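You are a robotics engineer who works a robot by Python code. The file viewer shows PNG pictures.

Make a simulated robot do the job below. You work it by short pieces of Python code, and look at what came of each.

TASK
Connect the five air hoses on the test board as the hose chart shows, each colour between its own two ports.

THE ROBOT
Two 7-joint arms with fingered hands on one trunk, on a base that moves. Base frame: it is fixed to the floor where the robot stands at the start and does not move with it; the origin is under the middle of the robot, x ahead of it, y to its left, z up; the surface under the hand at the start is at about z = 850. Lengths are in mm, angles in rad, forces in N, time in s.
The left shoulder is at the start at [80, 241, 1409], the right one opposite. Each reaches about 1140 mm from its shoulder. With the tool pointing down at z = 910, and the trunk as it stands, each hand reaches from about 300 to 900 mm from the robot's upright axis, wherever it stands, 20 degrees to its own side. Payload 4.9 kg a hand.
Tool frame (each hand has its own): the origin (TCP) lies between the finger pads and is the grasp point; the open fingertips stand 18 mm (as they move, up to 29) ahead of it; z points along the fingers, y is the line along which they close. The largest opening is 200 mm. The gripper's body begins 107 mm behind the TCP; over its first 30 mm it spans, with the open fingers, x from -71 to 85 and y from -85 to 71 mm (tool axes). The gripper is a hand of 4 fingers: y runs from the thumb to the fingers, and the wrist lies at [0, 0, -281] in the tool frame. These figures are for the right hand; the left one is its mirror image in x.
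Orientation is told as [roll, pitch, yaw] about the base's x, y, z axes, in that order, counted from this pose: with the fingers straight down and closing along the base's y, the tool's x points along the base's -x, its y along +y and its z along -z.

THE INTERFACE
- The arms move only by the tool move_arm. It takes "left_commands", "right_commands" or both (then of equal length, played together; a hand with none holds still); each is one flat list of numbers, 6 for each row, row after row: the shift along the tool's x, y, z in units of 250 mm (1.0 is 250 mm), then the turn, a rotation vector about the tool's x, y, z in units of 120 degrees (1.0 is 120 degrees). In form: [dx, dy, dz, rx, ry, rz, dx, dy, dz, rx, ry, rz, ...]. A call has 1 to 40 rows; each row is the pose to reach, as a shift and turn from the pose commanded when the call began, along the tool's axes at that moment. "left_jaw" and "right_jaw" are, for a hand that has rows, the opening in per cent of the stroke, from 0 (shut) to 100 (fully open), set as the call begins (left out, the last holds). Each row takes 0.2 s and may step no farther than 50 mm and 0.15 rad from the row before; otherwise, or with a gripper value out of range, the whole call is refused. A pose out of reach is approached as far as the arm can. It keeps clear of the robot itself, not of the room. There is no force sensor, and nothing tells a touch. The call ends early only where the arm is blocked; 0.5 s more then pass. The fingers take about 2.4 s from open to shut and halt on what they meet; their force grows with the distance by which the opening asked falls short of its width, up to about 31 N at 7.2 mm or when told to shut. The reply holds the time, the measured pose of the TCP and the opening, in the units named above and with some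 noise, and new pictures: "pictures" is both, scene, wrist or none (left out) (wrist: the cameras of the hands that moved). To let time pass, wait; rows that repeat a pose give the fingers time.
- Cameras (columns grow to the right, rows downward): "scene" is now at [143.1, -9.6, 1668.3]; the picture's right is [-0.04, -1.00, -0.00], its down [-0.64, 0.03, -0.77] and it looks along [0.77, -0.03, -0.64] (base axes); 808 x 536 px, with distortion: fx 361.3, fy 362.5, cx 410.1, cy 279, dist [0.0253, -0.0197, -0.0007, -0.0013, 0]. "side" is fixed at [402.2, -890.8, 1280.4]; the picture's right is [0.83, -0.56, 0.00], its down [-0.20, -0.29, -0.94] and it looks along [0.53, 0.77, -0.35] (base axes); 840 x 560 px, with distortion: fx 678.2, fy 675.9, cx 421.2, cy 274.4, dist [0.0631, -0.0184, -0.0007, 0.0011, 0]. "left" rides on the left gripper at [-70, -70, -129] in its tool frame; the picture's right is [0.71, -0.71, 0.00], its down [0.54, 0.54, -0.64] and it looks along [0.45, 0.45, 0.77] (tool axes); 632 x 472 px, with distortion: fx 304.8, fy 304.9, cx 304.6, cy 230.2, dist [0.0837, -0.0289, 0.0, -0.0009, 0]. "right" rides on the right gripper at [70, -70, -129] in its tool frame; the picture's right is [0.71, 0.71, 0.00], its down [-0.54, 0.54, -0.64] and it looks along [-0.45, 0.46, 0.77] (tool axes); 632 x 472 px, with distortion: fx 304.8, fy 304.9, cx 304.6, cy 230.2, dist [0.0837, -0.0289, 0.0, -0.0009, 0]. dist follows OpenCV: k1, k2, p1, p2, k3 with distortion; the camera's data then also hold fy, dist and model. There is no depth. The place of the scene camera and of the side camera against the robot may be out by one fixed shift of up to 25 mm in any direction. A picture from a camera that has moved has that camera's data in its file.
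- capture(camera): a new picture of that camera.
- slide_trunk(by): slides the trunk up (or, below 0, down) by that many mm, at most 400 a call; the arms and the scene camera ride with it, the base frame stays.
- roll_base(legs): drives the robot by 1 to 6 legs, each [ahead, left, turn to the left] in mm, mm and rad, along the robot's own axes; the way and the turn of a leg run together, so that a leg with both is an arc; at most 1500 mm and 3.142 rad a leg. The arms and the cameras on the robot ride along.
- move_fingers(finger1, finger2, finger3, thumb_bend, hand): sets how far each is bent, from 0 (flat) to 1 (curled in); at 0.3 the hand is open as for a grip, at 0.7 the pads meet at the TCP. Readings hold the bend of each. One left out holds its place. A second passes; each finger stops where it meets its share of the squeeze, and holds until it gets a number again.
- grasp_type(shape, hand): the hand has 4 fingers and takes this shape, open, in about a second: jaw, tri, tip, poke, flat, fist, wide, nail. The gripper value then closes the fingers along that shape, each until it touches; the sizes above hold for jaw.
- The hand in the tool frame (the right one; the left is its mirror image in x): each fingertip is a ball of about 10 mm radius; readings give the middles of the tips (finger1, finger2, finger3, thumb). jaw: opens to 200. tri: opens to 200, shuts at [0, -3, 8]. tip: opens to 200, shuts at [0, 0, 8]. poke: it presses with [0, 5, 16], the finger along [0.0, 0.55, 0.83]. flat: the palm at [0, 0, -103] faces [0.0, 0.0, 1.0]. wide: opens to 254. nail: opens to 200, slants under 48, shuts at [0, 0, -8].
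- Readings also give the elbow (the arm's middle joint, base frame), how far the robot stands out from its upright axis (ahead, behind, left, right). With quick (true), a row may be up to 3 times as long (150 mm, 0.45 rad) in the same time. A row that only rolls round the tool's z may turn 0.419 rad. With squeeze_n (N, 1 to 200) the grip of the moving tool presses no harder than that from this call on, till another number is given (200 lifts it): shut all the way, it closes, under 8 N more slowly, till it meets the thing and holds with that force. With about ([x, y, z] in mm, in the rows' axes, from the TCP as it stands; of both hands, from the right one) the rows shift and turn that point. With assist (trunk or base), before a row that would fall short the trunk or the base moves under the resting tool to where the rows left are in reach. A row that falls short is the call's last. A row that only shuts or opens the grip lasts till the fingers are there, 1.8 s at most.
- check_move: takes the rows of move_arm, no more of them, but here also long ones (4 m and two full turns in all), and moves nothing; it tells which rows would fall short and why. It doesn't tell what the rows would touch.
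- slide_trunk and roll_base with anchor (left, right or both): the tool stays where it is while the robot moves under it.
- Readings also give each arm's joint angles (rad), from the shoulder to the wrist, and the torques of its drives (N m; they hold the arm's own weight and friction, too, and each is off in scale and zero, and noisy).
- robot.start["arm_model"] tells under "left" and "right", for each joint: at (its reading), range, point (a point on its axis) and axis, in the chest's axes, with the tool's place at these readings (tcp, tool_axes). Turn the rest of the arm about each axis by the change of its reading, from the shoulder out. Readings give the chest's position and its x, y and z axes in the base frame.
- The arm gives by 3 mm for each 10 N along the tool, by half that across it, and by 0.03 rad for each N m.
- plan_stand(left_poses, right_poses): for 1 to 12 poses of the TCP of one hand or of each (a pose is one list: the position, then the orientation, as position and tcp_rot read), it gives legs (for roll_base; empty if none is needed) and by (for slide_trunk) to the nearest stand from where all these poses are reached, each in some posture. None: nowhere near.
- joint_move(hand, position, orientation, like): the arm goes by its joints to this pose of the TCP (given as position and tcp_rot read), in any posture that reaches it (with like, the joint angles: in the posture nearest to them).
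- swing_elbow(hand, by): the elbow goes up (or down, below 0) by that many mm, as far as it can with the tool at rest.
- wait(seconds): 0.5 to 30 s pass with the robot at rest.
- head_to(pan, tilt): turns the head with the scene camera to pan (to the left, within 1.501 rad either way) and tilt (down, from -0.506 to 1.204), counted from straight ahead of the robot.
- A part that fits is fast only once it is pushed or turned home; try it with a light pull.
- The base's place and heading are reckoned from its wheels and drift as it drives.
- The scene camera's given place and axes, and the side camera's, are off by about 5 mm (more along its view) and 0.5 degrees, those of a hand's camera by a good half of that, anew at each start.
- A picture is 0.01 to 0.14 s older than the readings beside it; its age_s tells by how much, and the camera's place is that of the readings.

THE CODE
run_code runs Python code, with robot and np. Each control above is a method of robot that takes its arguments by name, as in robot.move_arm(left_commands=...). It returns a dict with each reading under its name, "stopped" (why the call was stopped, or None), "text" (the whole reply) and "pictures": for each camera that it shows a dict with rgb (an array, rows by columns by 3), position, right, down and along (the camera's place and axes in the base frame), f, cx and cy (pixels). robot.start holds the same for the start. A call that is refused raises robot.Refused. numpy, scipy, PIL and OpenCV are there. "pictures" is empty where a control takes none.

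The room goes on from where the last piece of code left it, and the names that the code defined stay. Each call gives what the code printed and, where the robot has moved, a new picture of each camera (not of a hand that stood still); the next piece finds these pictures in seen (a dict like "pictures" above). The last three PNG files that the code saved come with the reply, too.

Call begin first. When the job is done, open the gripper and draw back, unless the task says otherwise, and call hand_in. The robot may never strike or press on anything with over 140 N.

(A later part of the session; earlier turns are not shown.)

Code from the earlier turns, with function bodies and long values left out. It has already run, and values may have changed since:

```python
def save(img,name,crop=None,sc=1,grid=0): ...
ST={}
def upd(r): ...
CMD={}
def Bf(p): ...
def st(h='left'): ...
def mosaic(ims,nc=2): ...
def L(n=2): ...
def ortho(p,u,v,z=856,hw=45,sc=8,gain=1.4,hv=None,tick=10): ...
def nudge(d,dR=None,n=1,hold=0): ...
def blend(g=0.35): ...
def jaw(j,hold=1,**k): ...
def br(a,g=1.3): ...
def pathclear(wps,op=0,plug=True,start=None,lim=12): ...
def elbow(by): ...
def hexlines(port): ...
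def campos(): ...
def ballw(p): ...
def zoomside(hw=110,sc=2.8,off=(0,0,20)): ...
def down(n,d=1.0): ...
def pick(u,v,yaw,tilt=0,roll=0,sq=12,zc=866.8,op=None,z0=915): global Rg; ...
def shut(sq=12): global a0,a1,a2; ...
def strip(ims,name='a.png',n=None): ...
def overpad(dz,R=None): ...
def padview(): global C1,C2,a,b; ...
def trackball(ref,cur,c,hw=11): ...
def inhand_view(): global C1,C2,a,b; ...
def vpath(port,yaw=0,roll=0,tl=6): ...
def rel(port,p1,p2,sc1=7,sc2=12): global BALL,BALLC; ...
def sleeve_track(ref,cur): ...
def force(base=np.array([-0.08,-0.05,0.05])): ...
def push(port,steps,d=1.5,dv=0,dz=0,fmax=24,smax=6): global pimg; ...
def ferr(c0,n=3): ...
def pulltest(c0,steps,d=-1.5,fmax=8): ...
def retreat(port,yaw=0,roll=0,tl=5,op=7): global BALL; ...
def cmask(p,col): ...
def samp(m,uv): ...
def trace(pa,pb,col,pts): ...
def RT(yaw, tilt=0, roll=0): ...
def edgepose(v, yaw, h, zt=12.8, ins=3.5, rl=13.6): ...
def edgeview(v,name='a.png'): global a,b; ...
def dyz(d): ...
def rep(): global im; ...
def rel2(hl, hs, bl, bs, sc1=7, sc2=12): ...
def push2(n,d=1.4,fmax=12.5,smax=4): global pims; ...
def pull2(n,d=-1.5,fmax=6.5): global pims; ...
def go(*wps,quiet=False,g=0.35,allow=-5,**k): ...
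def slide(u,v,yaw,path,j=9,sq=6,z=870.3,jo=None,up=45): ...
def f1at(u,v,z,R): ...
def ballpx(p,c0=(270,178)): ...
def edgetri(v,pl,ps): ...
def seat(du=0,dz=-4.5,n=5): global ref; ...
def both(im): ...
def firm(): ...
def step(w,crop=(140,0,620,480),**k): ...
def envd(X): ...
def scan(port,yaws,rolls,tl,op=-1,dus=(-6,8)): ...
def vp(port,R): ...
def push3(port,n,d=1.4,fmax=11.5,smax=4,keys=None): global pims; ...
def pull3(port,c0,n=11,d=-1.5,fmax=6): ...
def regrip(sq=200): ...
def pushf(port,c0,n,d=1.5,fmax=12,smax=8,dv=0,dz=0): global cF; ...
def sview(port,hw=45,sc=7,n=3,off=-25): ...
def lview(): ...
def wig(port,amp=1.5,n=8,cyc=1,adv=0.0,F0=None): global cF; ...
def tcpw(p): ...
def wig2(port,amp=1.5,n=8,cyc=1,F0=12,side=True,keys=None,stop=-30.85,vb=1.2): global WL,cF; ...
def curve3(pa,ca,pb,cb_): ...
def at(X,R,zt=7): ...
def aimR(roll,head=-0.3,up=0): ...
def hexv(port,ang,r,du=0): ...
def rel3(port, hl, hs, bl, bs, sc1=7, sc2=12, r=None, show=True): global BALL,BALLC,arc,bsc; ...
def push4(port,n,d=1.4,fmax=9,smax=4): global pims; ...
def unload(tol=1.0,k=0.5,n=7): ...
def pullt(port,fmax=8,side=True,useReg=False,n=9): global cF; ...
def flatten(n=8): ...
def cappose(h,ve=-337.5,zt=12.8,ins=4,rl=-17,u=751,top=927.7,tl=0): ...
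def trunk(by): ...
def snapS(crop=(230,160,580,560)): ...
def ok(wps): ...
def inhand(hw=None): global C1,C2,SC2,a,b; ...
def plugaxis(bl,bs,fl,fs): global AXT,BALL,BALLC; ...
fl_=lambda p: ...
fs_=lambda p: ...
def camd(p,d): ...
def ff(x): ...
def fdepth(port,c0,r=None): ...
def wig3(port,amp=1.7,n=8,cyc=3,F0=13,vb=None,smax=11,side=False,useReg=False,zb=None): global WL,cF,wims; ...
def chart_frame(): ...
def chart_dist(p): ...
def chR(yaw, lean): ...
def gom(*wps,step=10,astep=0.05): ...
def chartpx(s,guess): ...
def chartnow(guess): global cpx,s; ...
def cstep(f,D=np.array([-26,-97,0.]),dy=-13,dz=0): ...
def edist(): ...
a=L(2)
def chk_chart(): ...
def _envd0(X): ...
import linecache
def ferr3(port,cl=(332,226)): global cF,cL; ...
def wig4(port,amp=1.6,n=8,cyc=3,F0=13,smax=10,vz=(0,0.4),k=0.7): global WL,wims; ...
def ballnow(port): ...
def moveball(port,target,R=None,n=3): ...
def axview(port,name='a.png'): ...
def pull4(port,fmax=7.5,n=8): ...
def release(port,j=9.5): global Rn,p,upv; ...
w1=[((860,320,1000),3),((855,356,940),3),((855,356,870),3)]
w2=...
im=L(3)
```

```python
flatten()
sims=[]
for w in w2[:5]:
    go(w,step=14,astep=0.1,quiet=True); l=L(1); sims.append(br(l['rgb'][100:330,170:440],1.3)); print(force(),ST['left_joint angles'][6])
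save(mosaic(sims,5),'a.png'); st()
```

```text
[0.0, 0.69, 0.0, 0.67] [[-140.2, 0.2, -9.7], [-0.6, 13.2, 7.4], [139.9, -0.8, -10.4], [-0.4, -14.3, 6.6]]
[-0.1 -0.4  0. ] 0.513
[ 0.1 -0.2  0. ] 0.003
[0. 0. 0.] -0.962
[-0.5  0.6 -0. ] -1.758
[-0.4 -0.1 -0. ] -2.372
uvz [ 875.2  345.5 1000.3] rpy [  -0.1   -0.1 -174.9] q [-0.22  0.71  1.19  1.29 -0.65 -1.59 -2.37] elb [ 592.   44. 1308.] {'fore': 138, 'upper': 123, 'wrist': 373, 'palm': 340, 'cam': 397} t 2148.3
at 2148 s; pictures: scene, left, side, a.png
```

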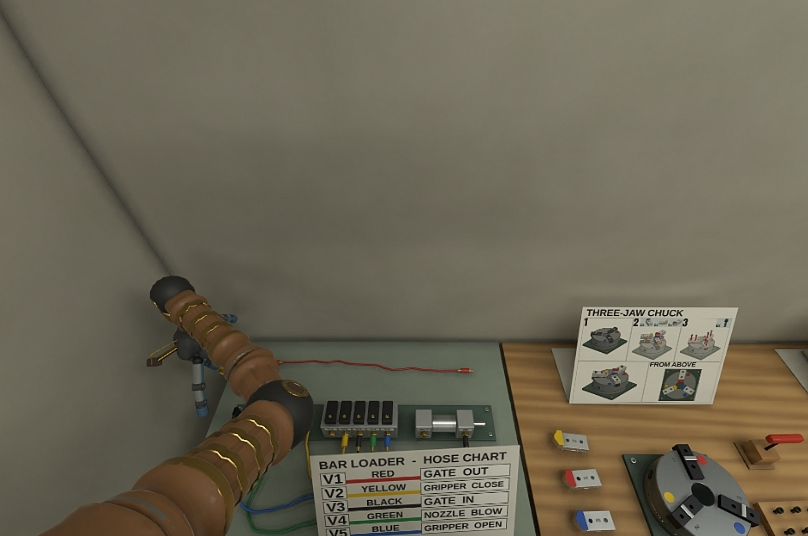

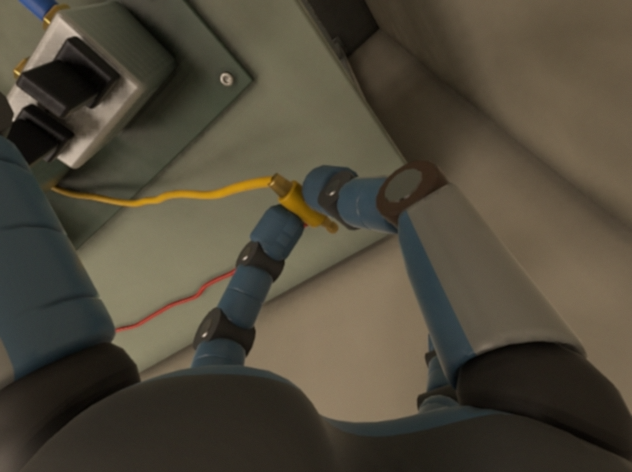

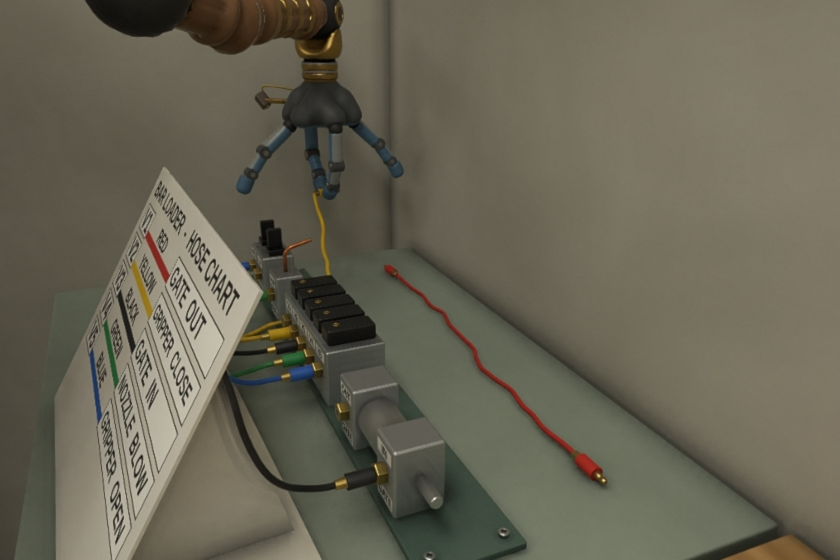

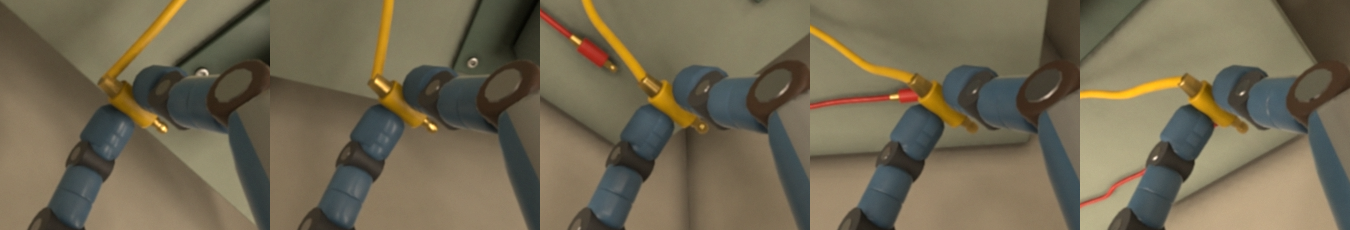

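```python
elbow(70)
go(((875,345,930),-175),((875,345,885),-175),((875,345,876),-175),step=12,quiet=True)
nudge((0,0,869-Bf(CMD['left'][0])[2]),n=2,hold=1); st()
a0=L(1); jaw(11,5); a1=L(1); upd(robot.wait(seconds=1)); a2=L(1); strip([a0,a1,a2])
```

```text
uvz [ 874.8  346.3 1000.3] rpy [  -0.1   -0.1 -174.7] q [-0.28  0.96  1.59  1.29 -0.98 -1.4  -2.56] elb [ 651.    9. 1377.] {'fore': 207, 'upper': 195, 'wrist': 373, 'palm': 341, 'cam': 397} t 2149.6
uvz [875.4 344.9 868.8] rpy [  -0.1    0.1 -175.2] q [-0.12  0.85  1.57  0.91 -0.96 -1.15 -2.42] elb [ 624.   75. 1340.] {'fore': 166, 'upper': 160, 'wrist': 370, 'palm': 358, 'cam': 415} t 2153.7
w 20.0 [0.17, 0.7, 0.17, 0.66] [[-128.6, -0.3, -1.6], [0.6, 14.0, 5.6], [128.6, 0.1, -0.7], [0.7, -16.0, 6.5]]
at 2157 s; pictures: scene, left, side, a.png
```

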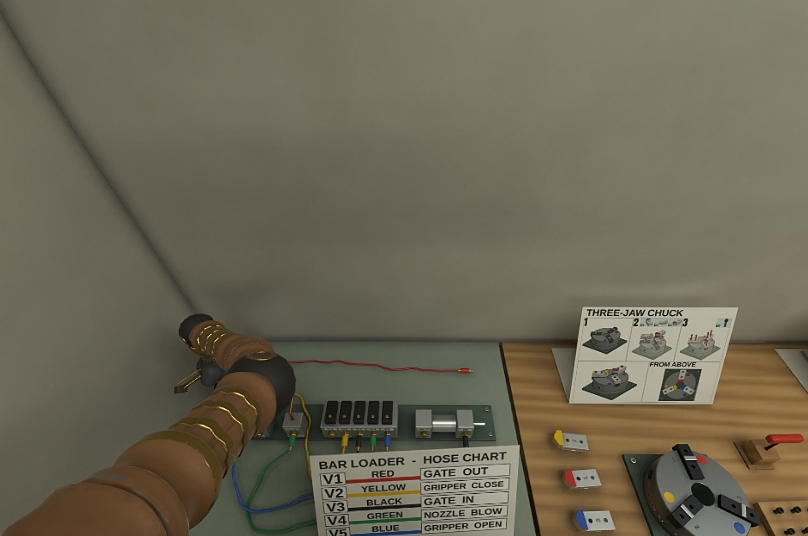

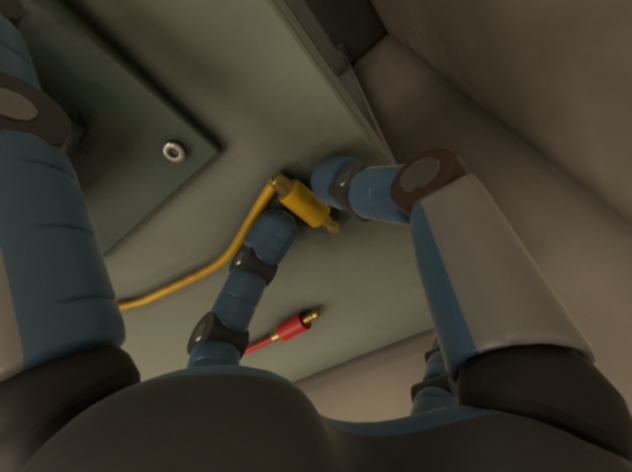

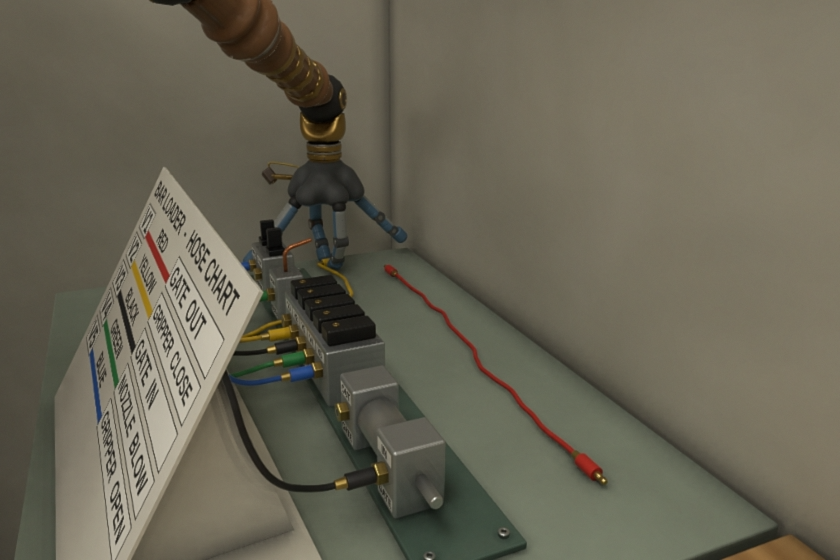

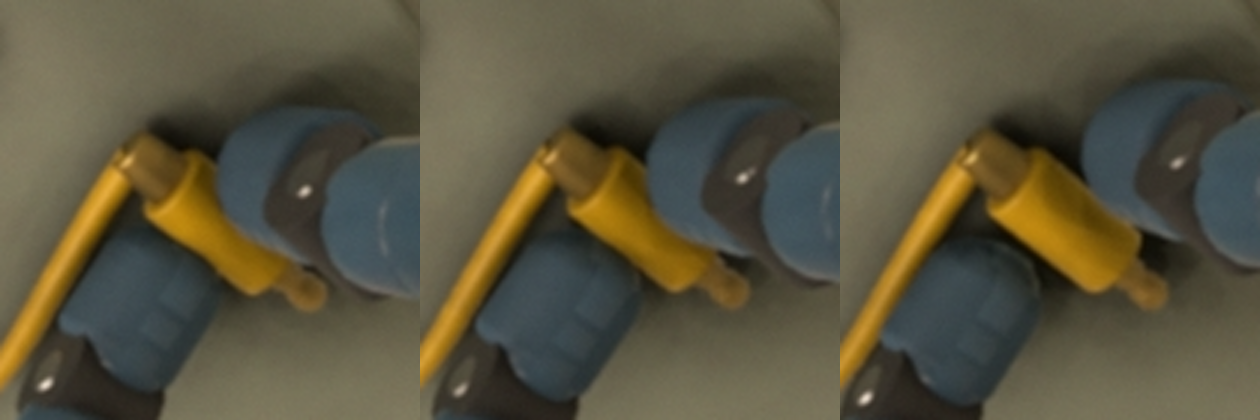

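```python
nudge((0,0,10),n=2,hold=1); a3=L(1); nudge((0,0,40),n=3,hold=1); blend(0.6); a4=L(1)
go(((875,345,1000),-175),((885,295,1000),-140),((885,285,1000),-90),((885,295,1000),-35),((872,340,1000),5),((872,345,950),5),step=25,astep=0.14)
im=L(3); save(ortho(im,875,335,857,hw=45),'a.png'); strip([a3,a4],'b.png')
```

```text
uvz [871.4 345.4 951. ] rpy [0.1 0.2 5. ] q [-0.18  1.15  1.95  1.18 -1.28 -1.08  0.5 ] elb [ 691.   34. 1440.] {'fore': 256, 'upper': 264, 'wrist': 369, 'palm': 341, 'cam': 401} t 2167.9
at 2168 s; pictures: scene, left, side, a.png, b.png
```

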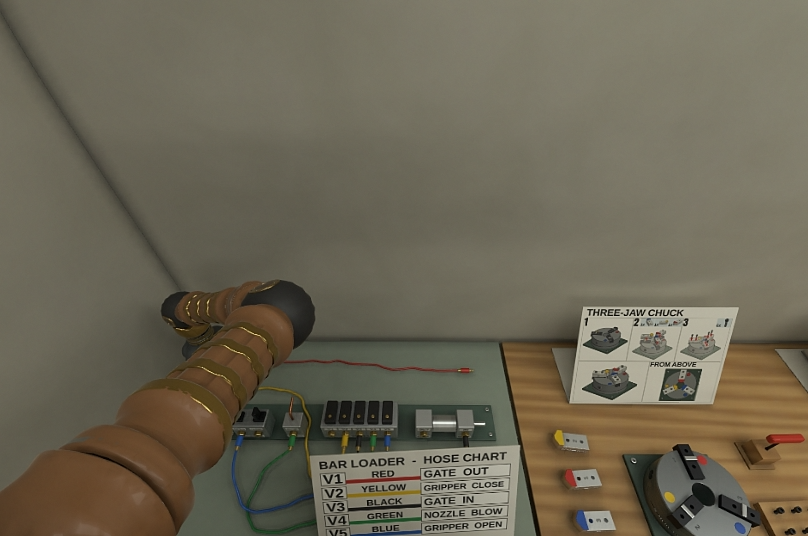

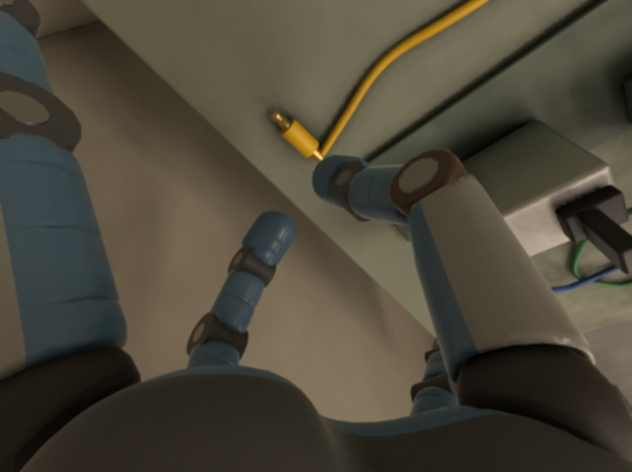

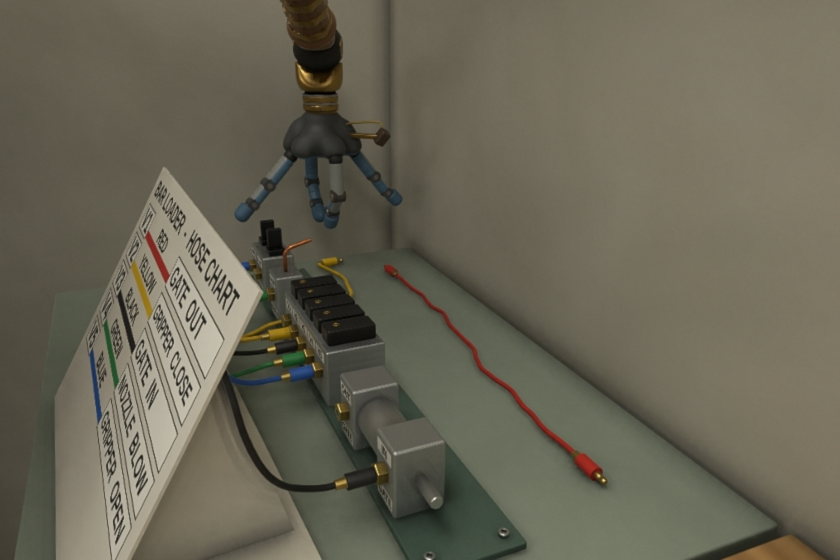

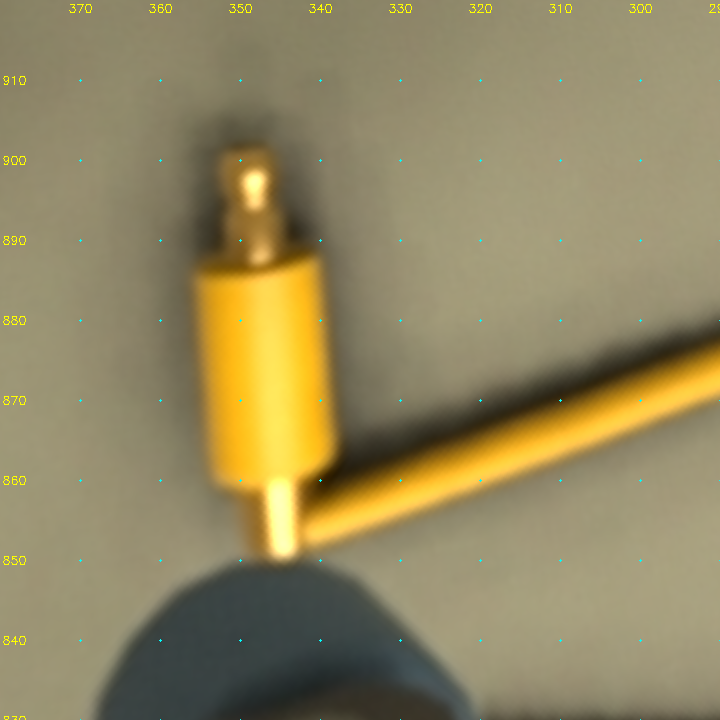

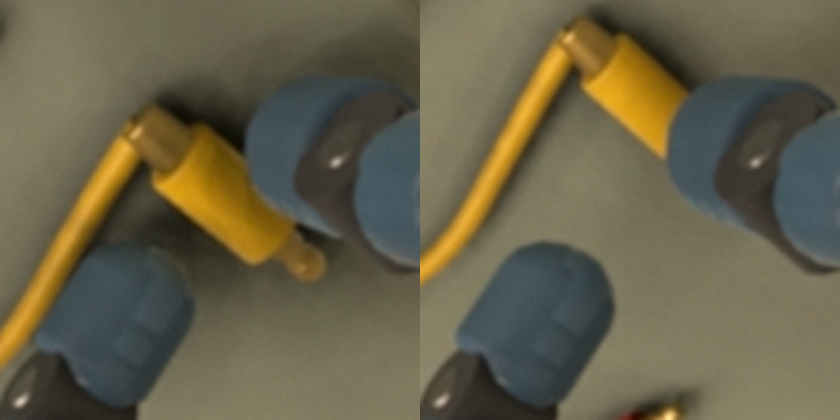

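```python
jaw(10,3)
pick(871.5,346.4,4.5)
shut(); st()
```

```text
w 18.7 [0.0, 0.66, 0.0, 0.66] [[-144.9, 0.1, -12.2], [-0.4, 20.6, 8.7], [146.3, 0.1, -12.9], [0.3, -19.7, 8.0]]
uvz [872.6 346.2 868.8] rpy [-0.1 -0.1  4.3] q [-0.08  1.02  1.93  0.92 -1.28 -0.98  0.61] elb [ 662.   79. 1389.] {'fore': 214, 'upper': 216, 'wrist': 369, 'palm': 356, 'cam': 414} t 2173.0
[[-144.9, 0.1, -12.2], [0.8, 19.0, 8.0], [146.3, 0.1, -12.9], [-0.3, -19.0, 8.0]]
w 13.9 [0.24, 0.69, 0.17, 0.67] [[-119.9, -0.5, 5.4], [-0.2, 14.6, 6.7], [127.9, 0.0, 1.1], [0.2, -14.2, 8.3]]
[[-115.3, -0.3, 6.3], [-0.2, 14.6, 6.7], [127.2, 0.2, 2.1], [0.2, -14.2, 8.3]] [0.26, 0.69, 0.17, 0.67]
uvz [871.7 345.1 897.7] rpy [-0.2 -0.2  4.3] q [-0.12  1.07  1.95  1.03 -1.27 -1.02  0.55] elb [ 676.   66. 1406.] {'fore': 227, 'upper': 232, 'wrist': 369, 'palm': 350, 'cam': 408} t 2176.7
at 2177 s; pictures: scene, left, side, a.png
```

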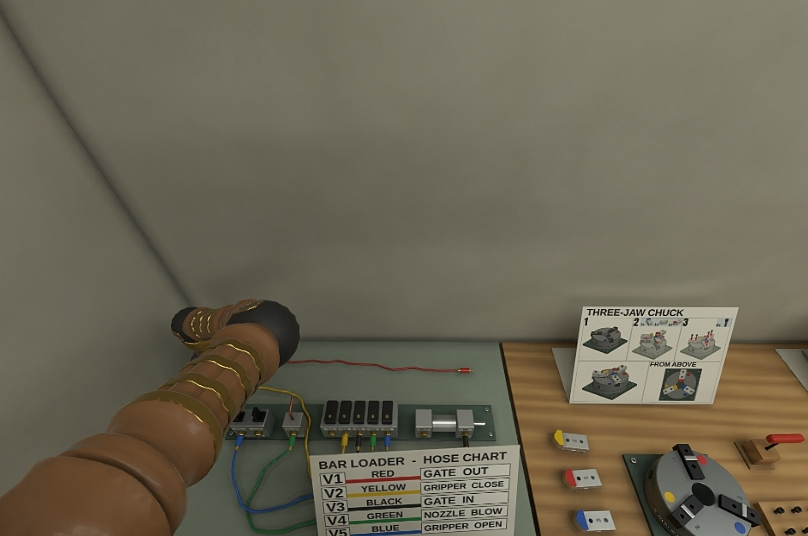

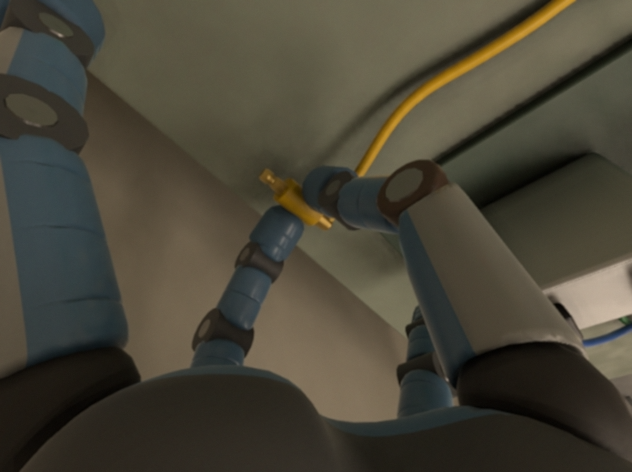

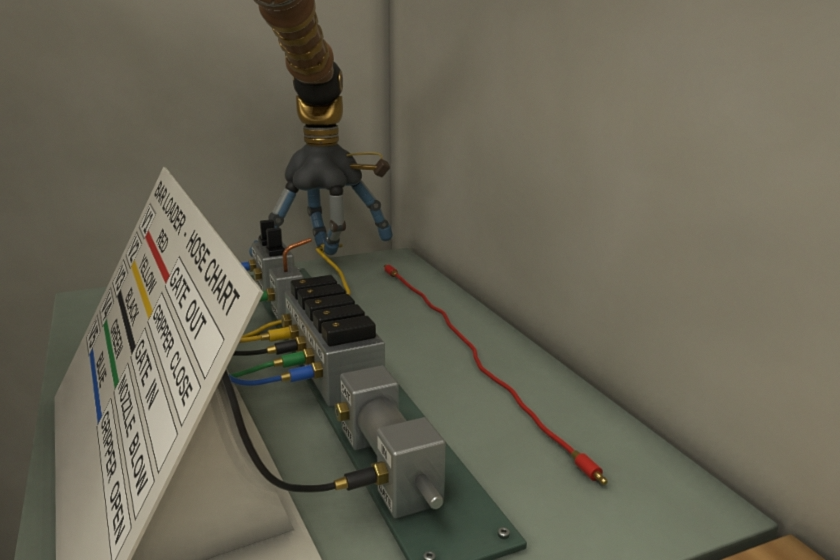

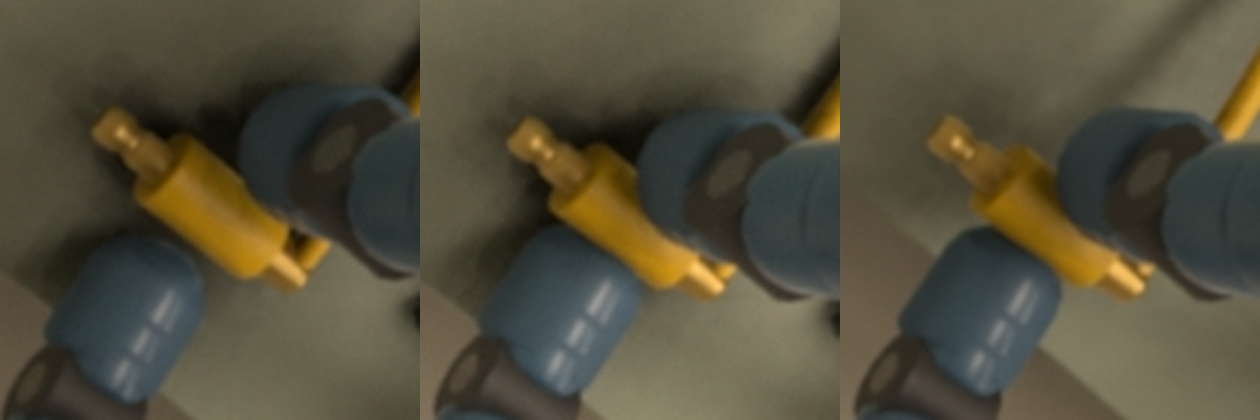

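```python
ref=L(2); cb=(266,176); cf=(324,222)
flatten(); print(both(L(2)))
wps=[((890,320,930),20),((900,290,935),60),((885,240,935),90),((850,190,915),RT(90,0,-12)),edgepose(184,90,16,rl=17)]
pathclear(wps+[edgepose(184,90,4,rl=17)],lim=10); ok(wps)
sims=[]
for w in wps: step(w,crop=(230,170,430,370),step=12)
save(mosaic(sims,5),'a.png',sc=1.5); save(L(2),'b.png',sc=1.5)
```

```text
[0.0, 0.69, 0.0, 0.67] [[-139.8, -1.0, -10.1], [-0.2, 14.6, 6.7], [143.7, -0.1, -11.5], [0.2, -14.2, 8.3]]
(array([0.13, 0.23]), array([0.23, 0.24]))
[890 320 930] {'f3-jawtop': -18.3, 'f3-jaws': -16.9, 'f3-grip': -11.1}
[900 290 935] {'f3-jawtop': -13.9, 'f3-jaws': -12.7, 'f3-grip': -0.7}
[885 240 935] {}
[850 190 915] {}
[820.5 184.  893.2] {}
[820.5 184.  881.2] {'pinch-plate': 5.3}
[[890, 320, 930], [900, 290, 935], [885, 240, 935], [850, 190, 915], [821.0, 184.0, 893.0]] every row is in reach
Traceback (most recent call last):
  File "code338", line 7, in <module>
    for w in wps: step(w,crop=(230,170,430,370),step=12)
                  ~~~~^^^^^^^^^^^^^^^^^^^^^^^^^^^^^^^^^^
  File "code133", line 4, in step
    go(w,quiet=True,**{**dict(step=18,astep=0.08),**k}); s=S(1); l=L(1); sims.append(br(s['rgb'][crop[1]:crop[3],crop[0]:crop[2]],1.4)); print(both(l),force(),clear(),Bf(ST['left_elbow']).round())
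    ~~^^^^^^^^^^^^^^^^^^^^^^^^^^^^^^^^^^^^^^^^^^^^^^^^^
  File "code122", line 11, in go
    if d<lim and d<o0[kk]-0.5: raise Halt('guard %s %.1f at %s'%(kk,d,Bf(p).round()))
                               ^^^^^^^^^^^^^^^^^^^^^^^^^^^^^^^^^^^^^^^^^^^^^^^^^^^^^^
Halt: guard f3-grip -9.3 at [885. 327. 922.]
at 2183 s; pictures: scene, left, side
```

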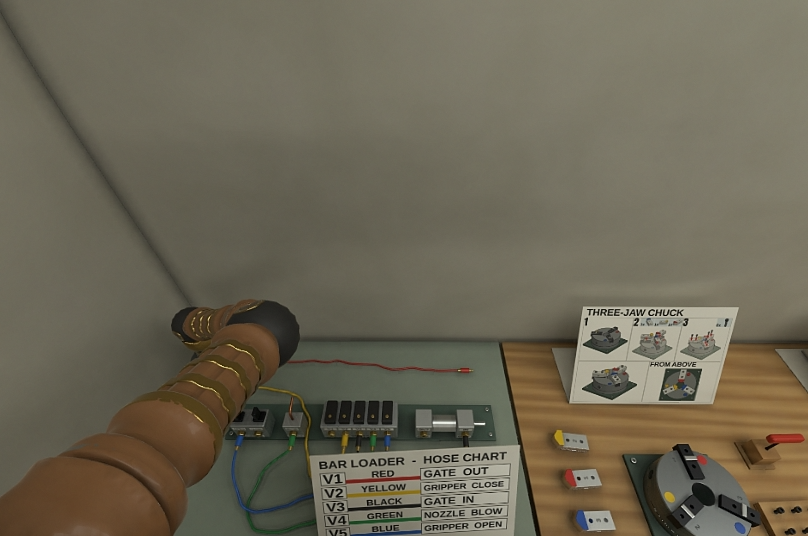

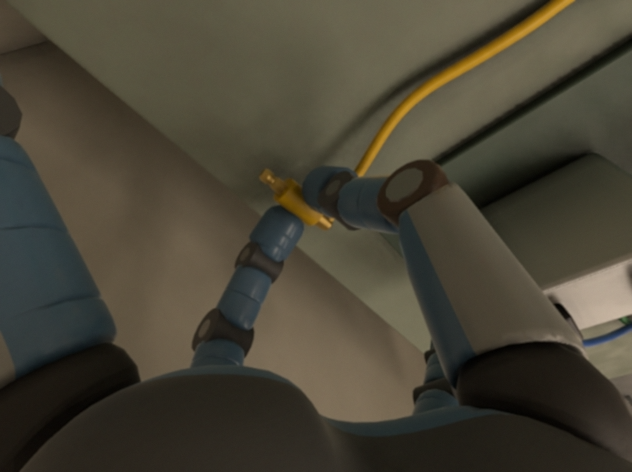

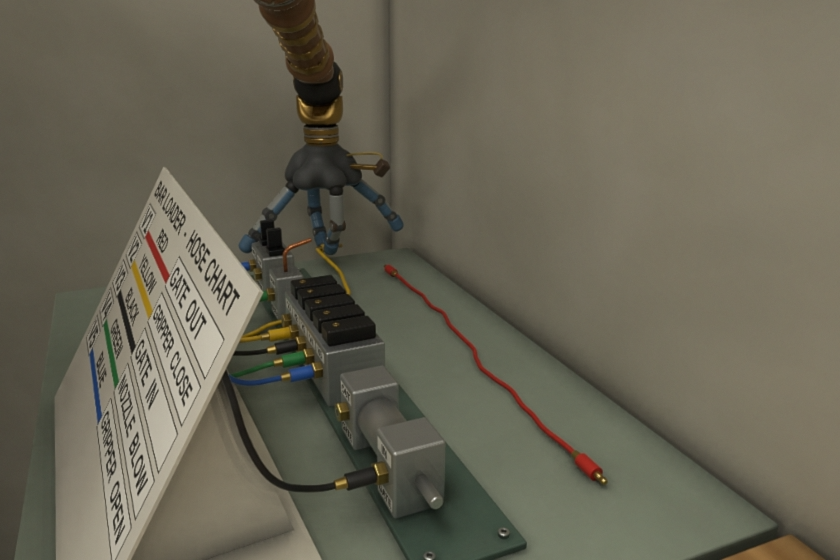

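```python
wps=[((875,345,990),3),((885,305,990),40),((885,260,985),85),((870,220,940),90),((848,188,912),RT(90,0,-12)),edgepose(184,90,16,rl=17)]
w_=pathclear(wps+[edgepose(184,90,4,rl=17)],lim=14)
sims=[]
if w_>3:
    for w in wps: step(w,crop=(230,170,430,370),step=12)
    save(mosaic(sims,6),'a.png',sc=1.3); save(L(2),'b.png',sc=1.5)
```

```text
[875 345 990] {}
[885 305 990] {}
[885 260 985] {}
[870 220 940] {}
[848 188 912] {}
[820.5 184.  893.2] {}
[820.5 184.  881.2] {'pinch-plate': 5.3, 'pinch-table': 10.5, 'plug-plate': 11.0, 'pinch-grip': 12.8, 'nip-plate': 13.6}
(array([0.27, 0.41]), array([-0.03, -0.08])) [-0.5 -0.1 -0. ] {'fore': 280, 'upper': 287, 'wrist': 372, 'palm': 341, 'cam': 398} [ 698.   21. 1458.]
(array([0.17, 0.34]), array([ 0.09, -0.12])) [-0.4  0.3 -0. ] {'fore': 284, 'upper': 303, 'wrist': 350, 'palm': 319, 'cam': 437} [ 699.   -5. 1473.]
(array([0.32, 0.23]), array([0.65, 0.24])) [-0.4  0.5 -0. ] {'fore': 279, 'upper': 314, 'wrist': 320, 'palm': 289, 'cam': 435} [ 698.  -37. 1487.]
(array([0.35, 0.11]), array([0.6, 0.1])) [-1.  -0.3 -0. ] {'fore': 238, 'upper': 291, 'wrist': 284, 'palm': 258, 'cam': 401} [ 683.  -58. 1468.]
(array([ 0.14, -1.02]), array([0.83, 0.09])) [-1.2  0.   0.2] {'fore': 218, 'upper': 257, 'wrist': 279, 'palm': 250, 'cam': 393} [ 671.  -51. 1435.]
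(array([ 0.24, -0.84]), array([ 0.64, -0.02])) [-2.5  0.4  0.8] {'fore': 202, 'upper': 242, 'wrist': 270, 'palm': 240, 'cam': 383} [ 666.  -42. 1421.]
at 2194 s; pictures: scene, left, side, a.png, b.png
```

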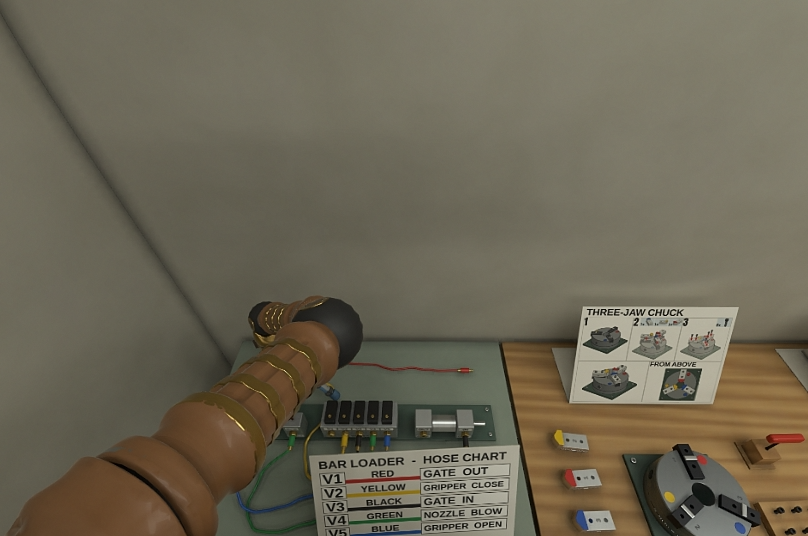

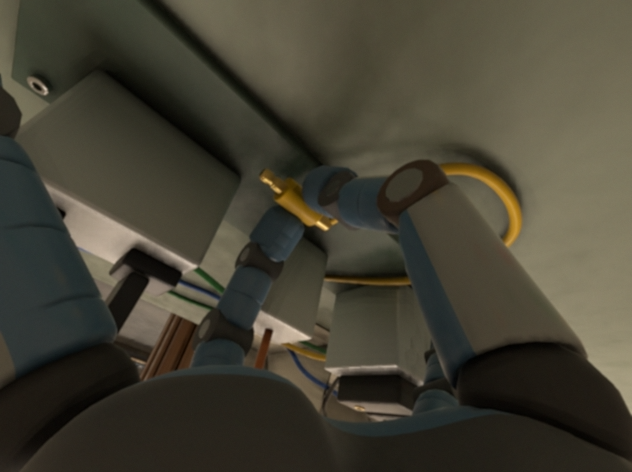

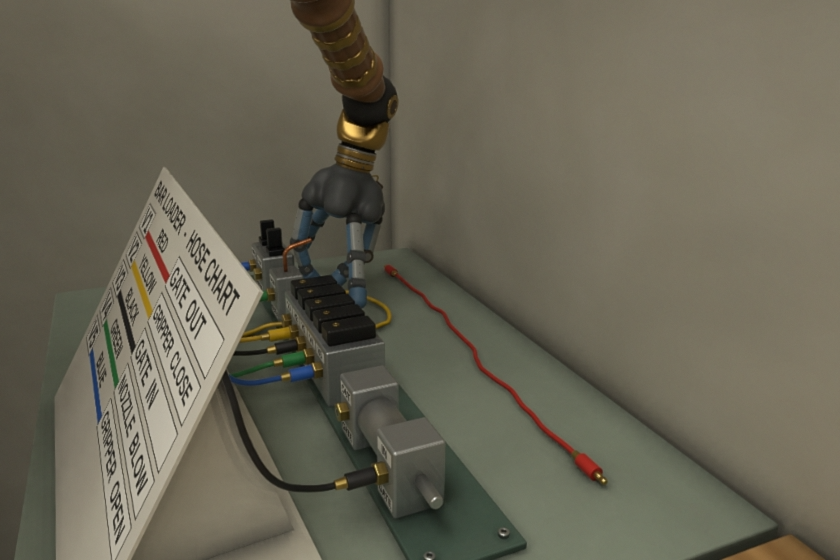

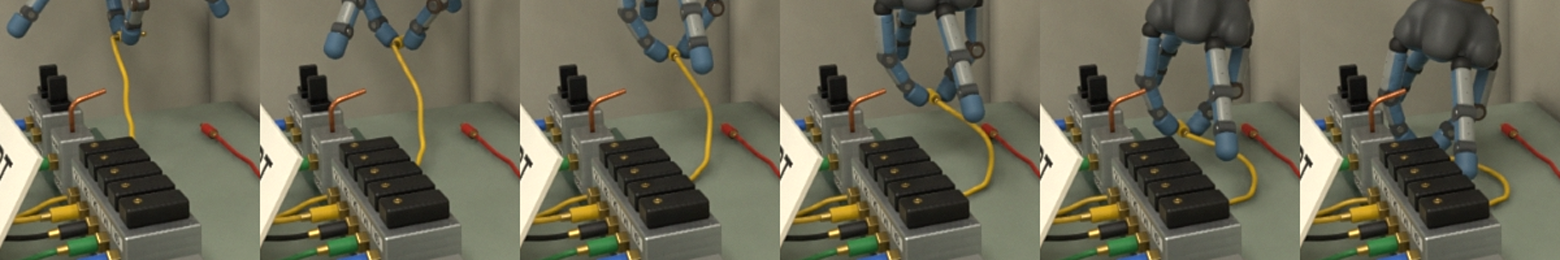

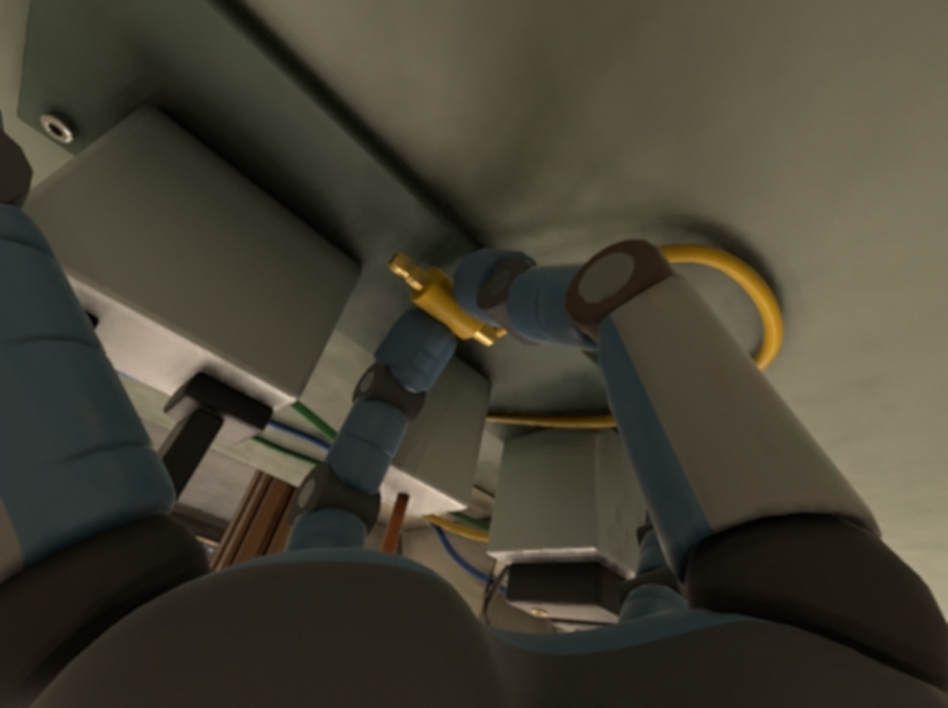

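```python
go(edgepose(184,90,4,rl=17),step=8)
edgeview(184); print(both(a),force())
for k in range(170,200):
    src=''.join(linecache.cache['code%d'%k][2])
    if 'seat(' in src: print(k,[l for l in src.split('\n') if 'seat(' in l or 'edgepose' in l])
```

```text
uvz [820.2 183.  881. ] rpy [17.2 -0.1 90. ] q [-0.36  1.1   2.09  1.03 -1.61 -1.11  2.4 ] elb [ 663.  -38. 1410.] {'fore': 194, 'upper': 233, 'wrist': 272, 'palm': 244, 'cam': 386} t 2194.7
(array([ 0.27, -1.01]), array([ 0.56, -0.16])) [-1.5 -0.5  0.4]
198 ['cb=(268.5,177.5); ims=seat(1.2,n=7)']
at 2195 s; pictures: scene, left, side, a.png
```

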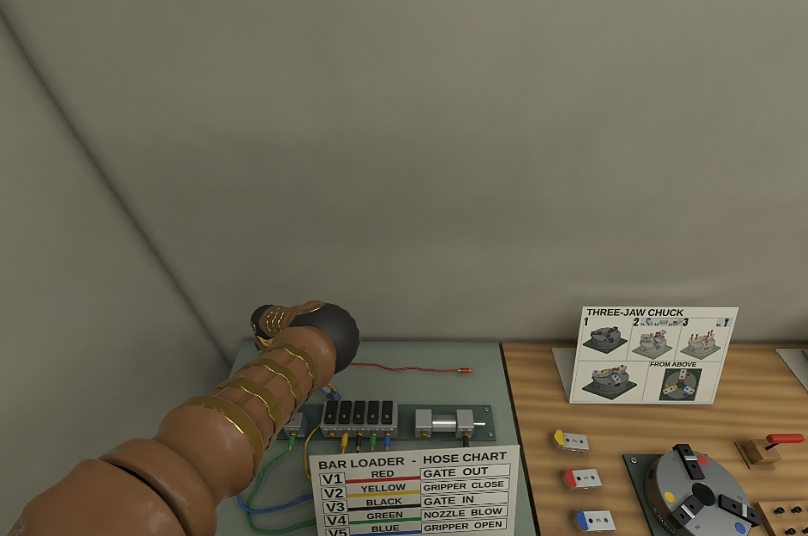

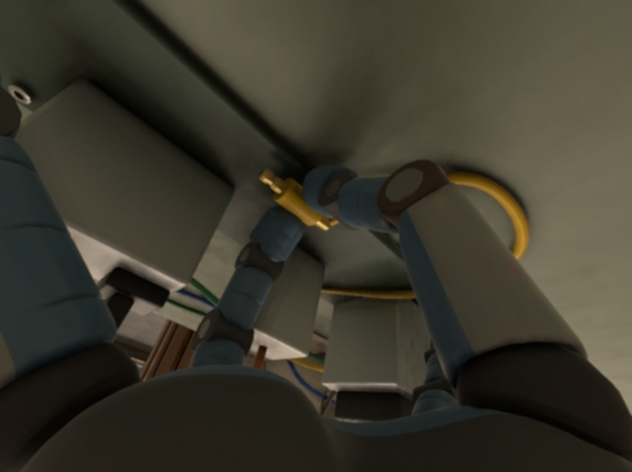

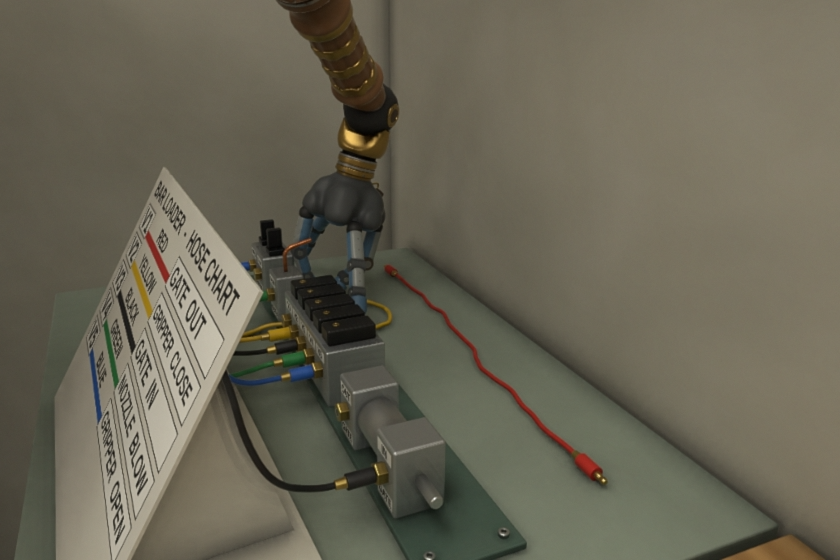

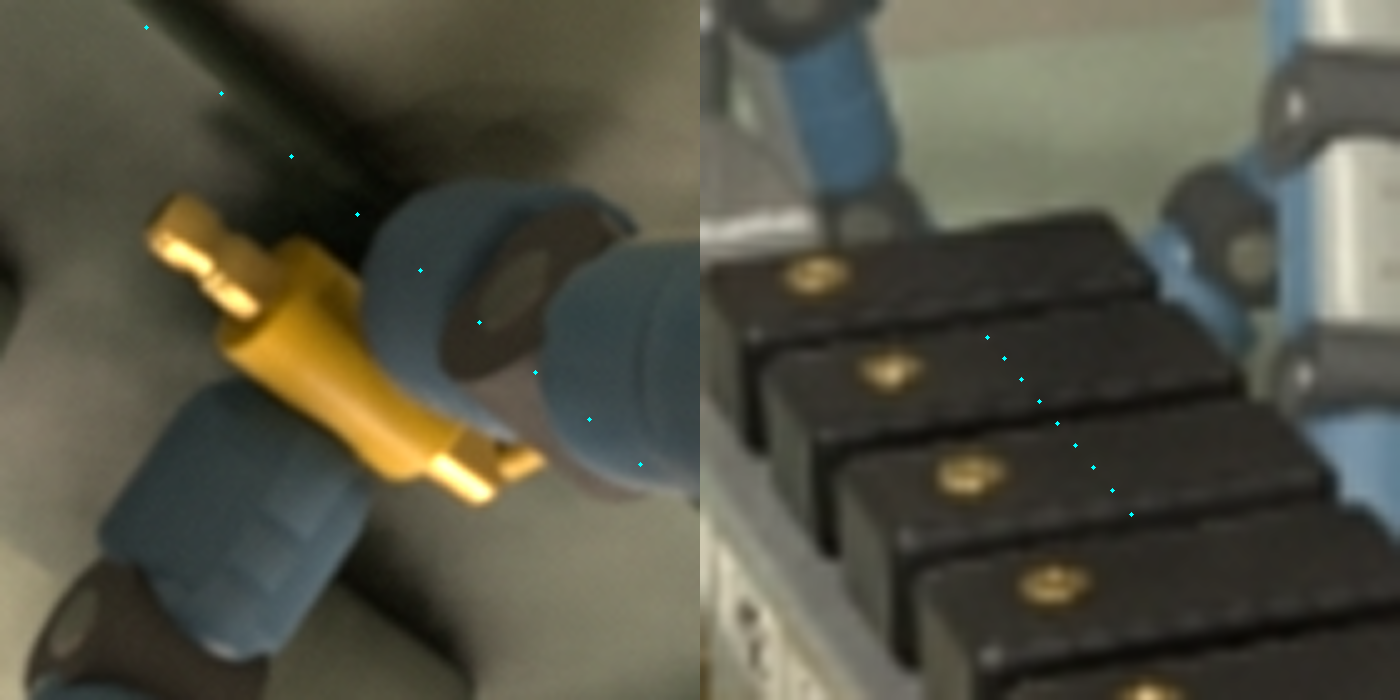

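```python
ims=seat(du=1.6,dz=-4,n=7)
```

```text
(array([ 0.01, -0.04]), 1.0) dy,dz [-0.    0.04] [-1.6 -0.   0.5] [822.8 182.8 877.4] cmd [822.  183.7 877.2] [[-0.2, 14.6, 6.7], [0.2, -14.2, 8.3]] [-0.84, 31.81, -8.56, -0.21]
(array([0.1 , 0.05]), 1.0) dy,dz [-0.1  -0.18] [-1.6  0.3  0.5] [822.9 182.7 877.6] cmd [822.  183.7 877.2] [[0.1, 14.7, 6.7], [-0.1, -15.4, 7.4]] [-1.03, 31.61, -8.14, -1.81]
(array([0.18, 0.03]), 1.0) dy,dz [-0.18 -0.25] [-1.8  0.7  0.5] [821.5 182.9 875.2] cmd [821.6 183.7 875.8] [[0.1, 14.7, 6.7], [-0.1, -15.4, 7.4]] [-0.19, 31.77, -8.33, 0.32]
(array([-0.12,  0.92]), 1.0) dy,dz [-0.03 -1.01] [-1.1  0.3  0.3] [822.  182.5 875.3] cmd [821.2 183.7 874.5] [[0.1, 14.7, 6.7], [-0.1, -15.4, 7.4]] [-0.77, 29.69, -7.89, -0.59]
(array([0.01, 1.38]), 0.99) dy,dz [-0.23 -1.74] [-1.4  0.8  0.4] [821.5 182.6 875. ] cmd [820.8 183.7 873.1] [[0.1, 14.8, 7.0], [-0.1, -15.4, 7.4]] [-0.71, 29.69, -7.07, -0.8]
(array([-0.34,  2.88]), 0.99) dy,dz [-0.14 -3.2 ] [-0.4  0.7  0.1] [821.7 182.8 874.9] cmd [820.4 183.7 871.8] [[0.1, 14.8, 7.0], [0.4, -14.2, 6.5]] [-0.41, 29.23, -7.53, -0.21]
(array([-1.12,  5.67]), 0.99) dy,dz [ 0.16 -5.77] [ 0.  1. -0.] [819.3 182.8 872. ] cmd [820.  183.7 870.5] [[0.9, 16.1, 6.9], [-0.4, -13.9, 6.5]] [-0.91, 29.77, -6.72, -0.5]
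at 2201 s; pictures: scene, left, side, b.png
```

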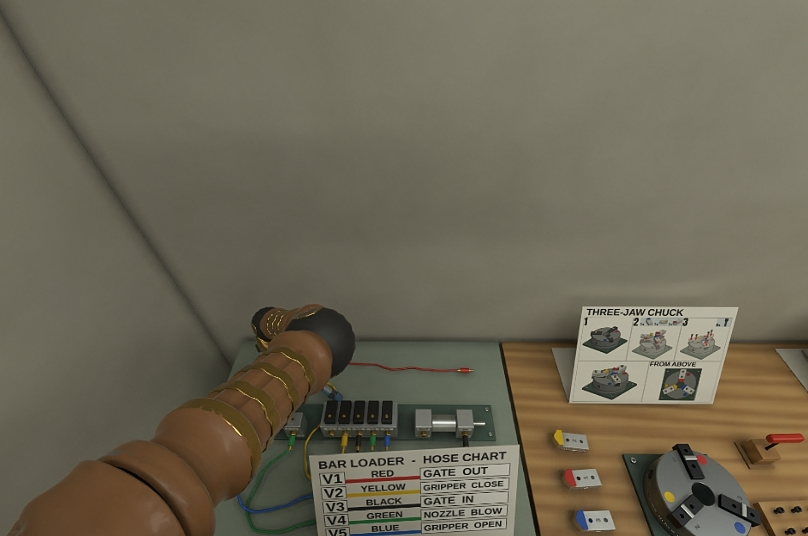

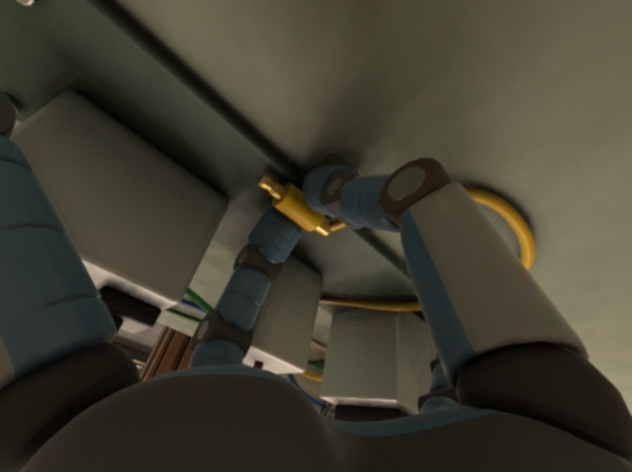

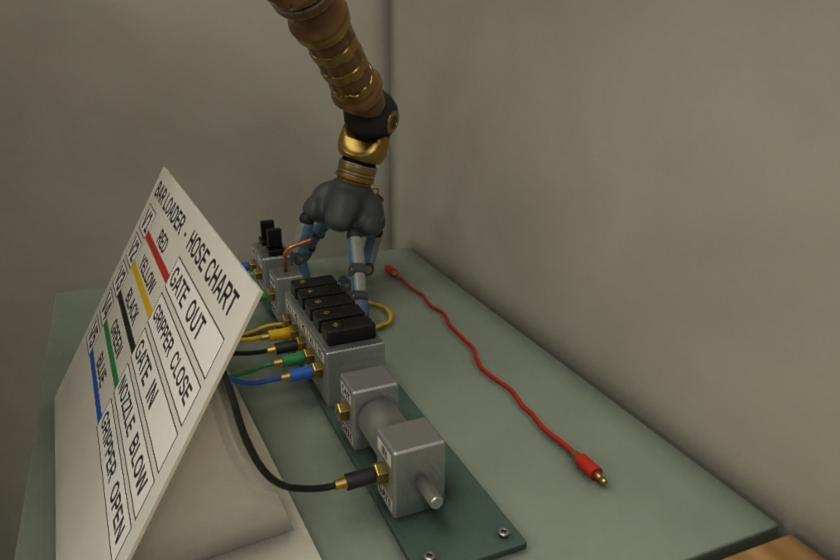

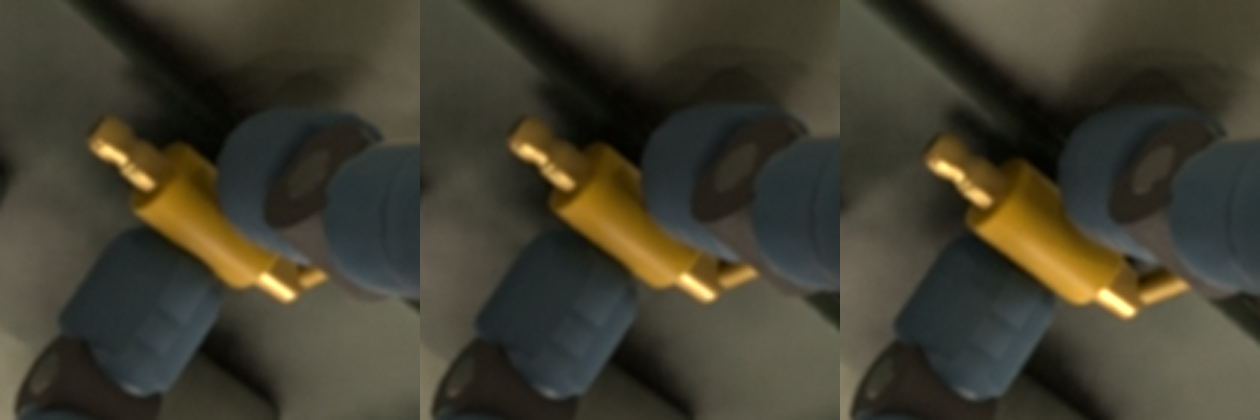

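```python
firm(); st()
ref=L(2); cb=(265,181); cf=(323,226)
wps=[((860,170,960),RT(85,0,0)),((860,120,1080),70),((830,100,1180),50),((790,100,1250),30)]
w_=pathclear(wps,lim=14); ok(wps)
sims=[]
for w in wps: step(w,crop=(150,30,450,400),step=14)
chk_chart(); save(mosaic(sims,4),'a.png',sc=1.25)
```

```text
w 14.5 [0.17, 0.69, 0.17, 0.67] [[-129.5, -0.7, -0.3], [-0.9, 14.9, 7.3], [130.3, 0.0, -2.7], [0.3, -13.4, 6.7]]
(array([-0.44, -4.45]), array([-0.36, -3.6 ]))
(array([-0.52, -4.4 ]), array([-0.03, -3.11]))
[0.1, 0.69, 0.02, 0.67] [[-138.7, -0.6, -10.2], [-0.9, 14.9, 7.3], [140.2, 0.3, -10.1], [0.3, -13.4, 6.7]]
(array([-0.39, -4.05]), array([-0.24, -3.23]))
uvz [827.6 182.7 908.1] rpy [17.1 -0.1 89.9] q [-0.38  1.13  2.08  1.08 -1.62 -1.14  2.38] elb [ 671.  -43. 1430.] {'fore': 215, 'upper': 250, 'wrist': 275, 'palm': 244, 'cam': 386} t 2208.6
[860 170 960] {}
[ 860  120 1080] {}
[ 830  100 1180] {}
[ 790  100 1250] {}
[[860, 170, 960], [860, 120, 1080], [830, 100, 1180], [790, 100, 1250]] every row is in reach
(array([-0.15,  0.48]), array([-0.13,  0.4 ])) [-0.2  0.5 -0. ] {'fore': 237, 'upper': 312, 'wrist': 249, 'palm': 221, 'cam': 365} [ 675. -103. 1490.]
(array([-0.12,  0.92]), array([-0.37,  0.61])) [-0.6  0.2 -0. ] {'fore': 308, 'upper': 389, 'wrist': 257, 'palm': 213, 'cam': 355} [ 660. -175. 1571.]
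(array([-0.26,  0.93]), array([-0.84, -0.21])) [ 0.1 -0.1  0. ] {'fore': 364, 'upper': 451, 'wrist': 284, 'palm': 229, 'cam': 358} [ 636. -220. 1632.]
(array([0.33, 2.03]), array([-0.79, -0.02])) [-0.8  0.4 -0. ] {'fore': 407, 'upper': 488, 'wrist': 315, 'palm': 255, 'cam': 362} [ 609. -243. 1677.]
chart [[163.39999389648438, 166.0], [259.0, 291.0]] [ 597.   35. 1116.] [ 619. -388. 1116.]
at 2217 s; pictures: scene, left, side, a.png
```

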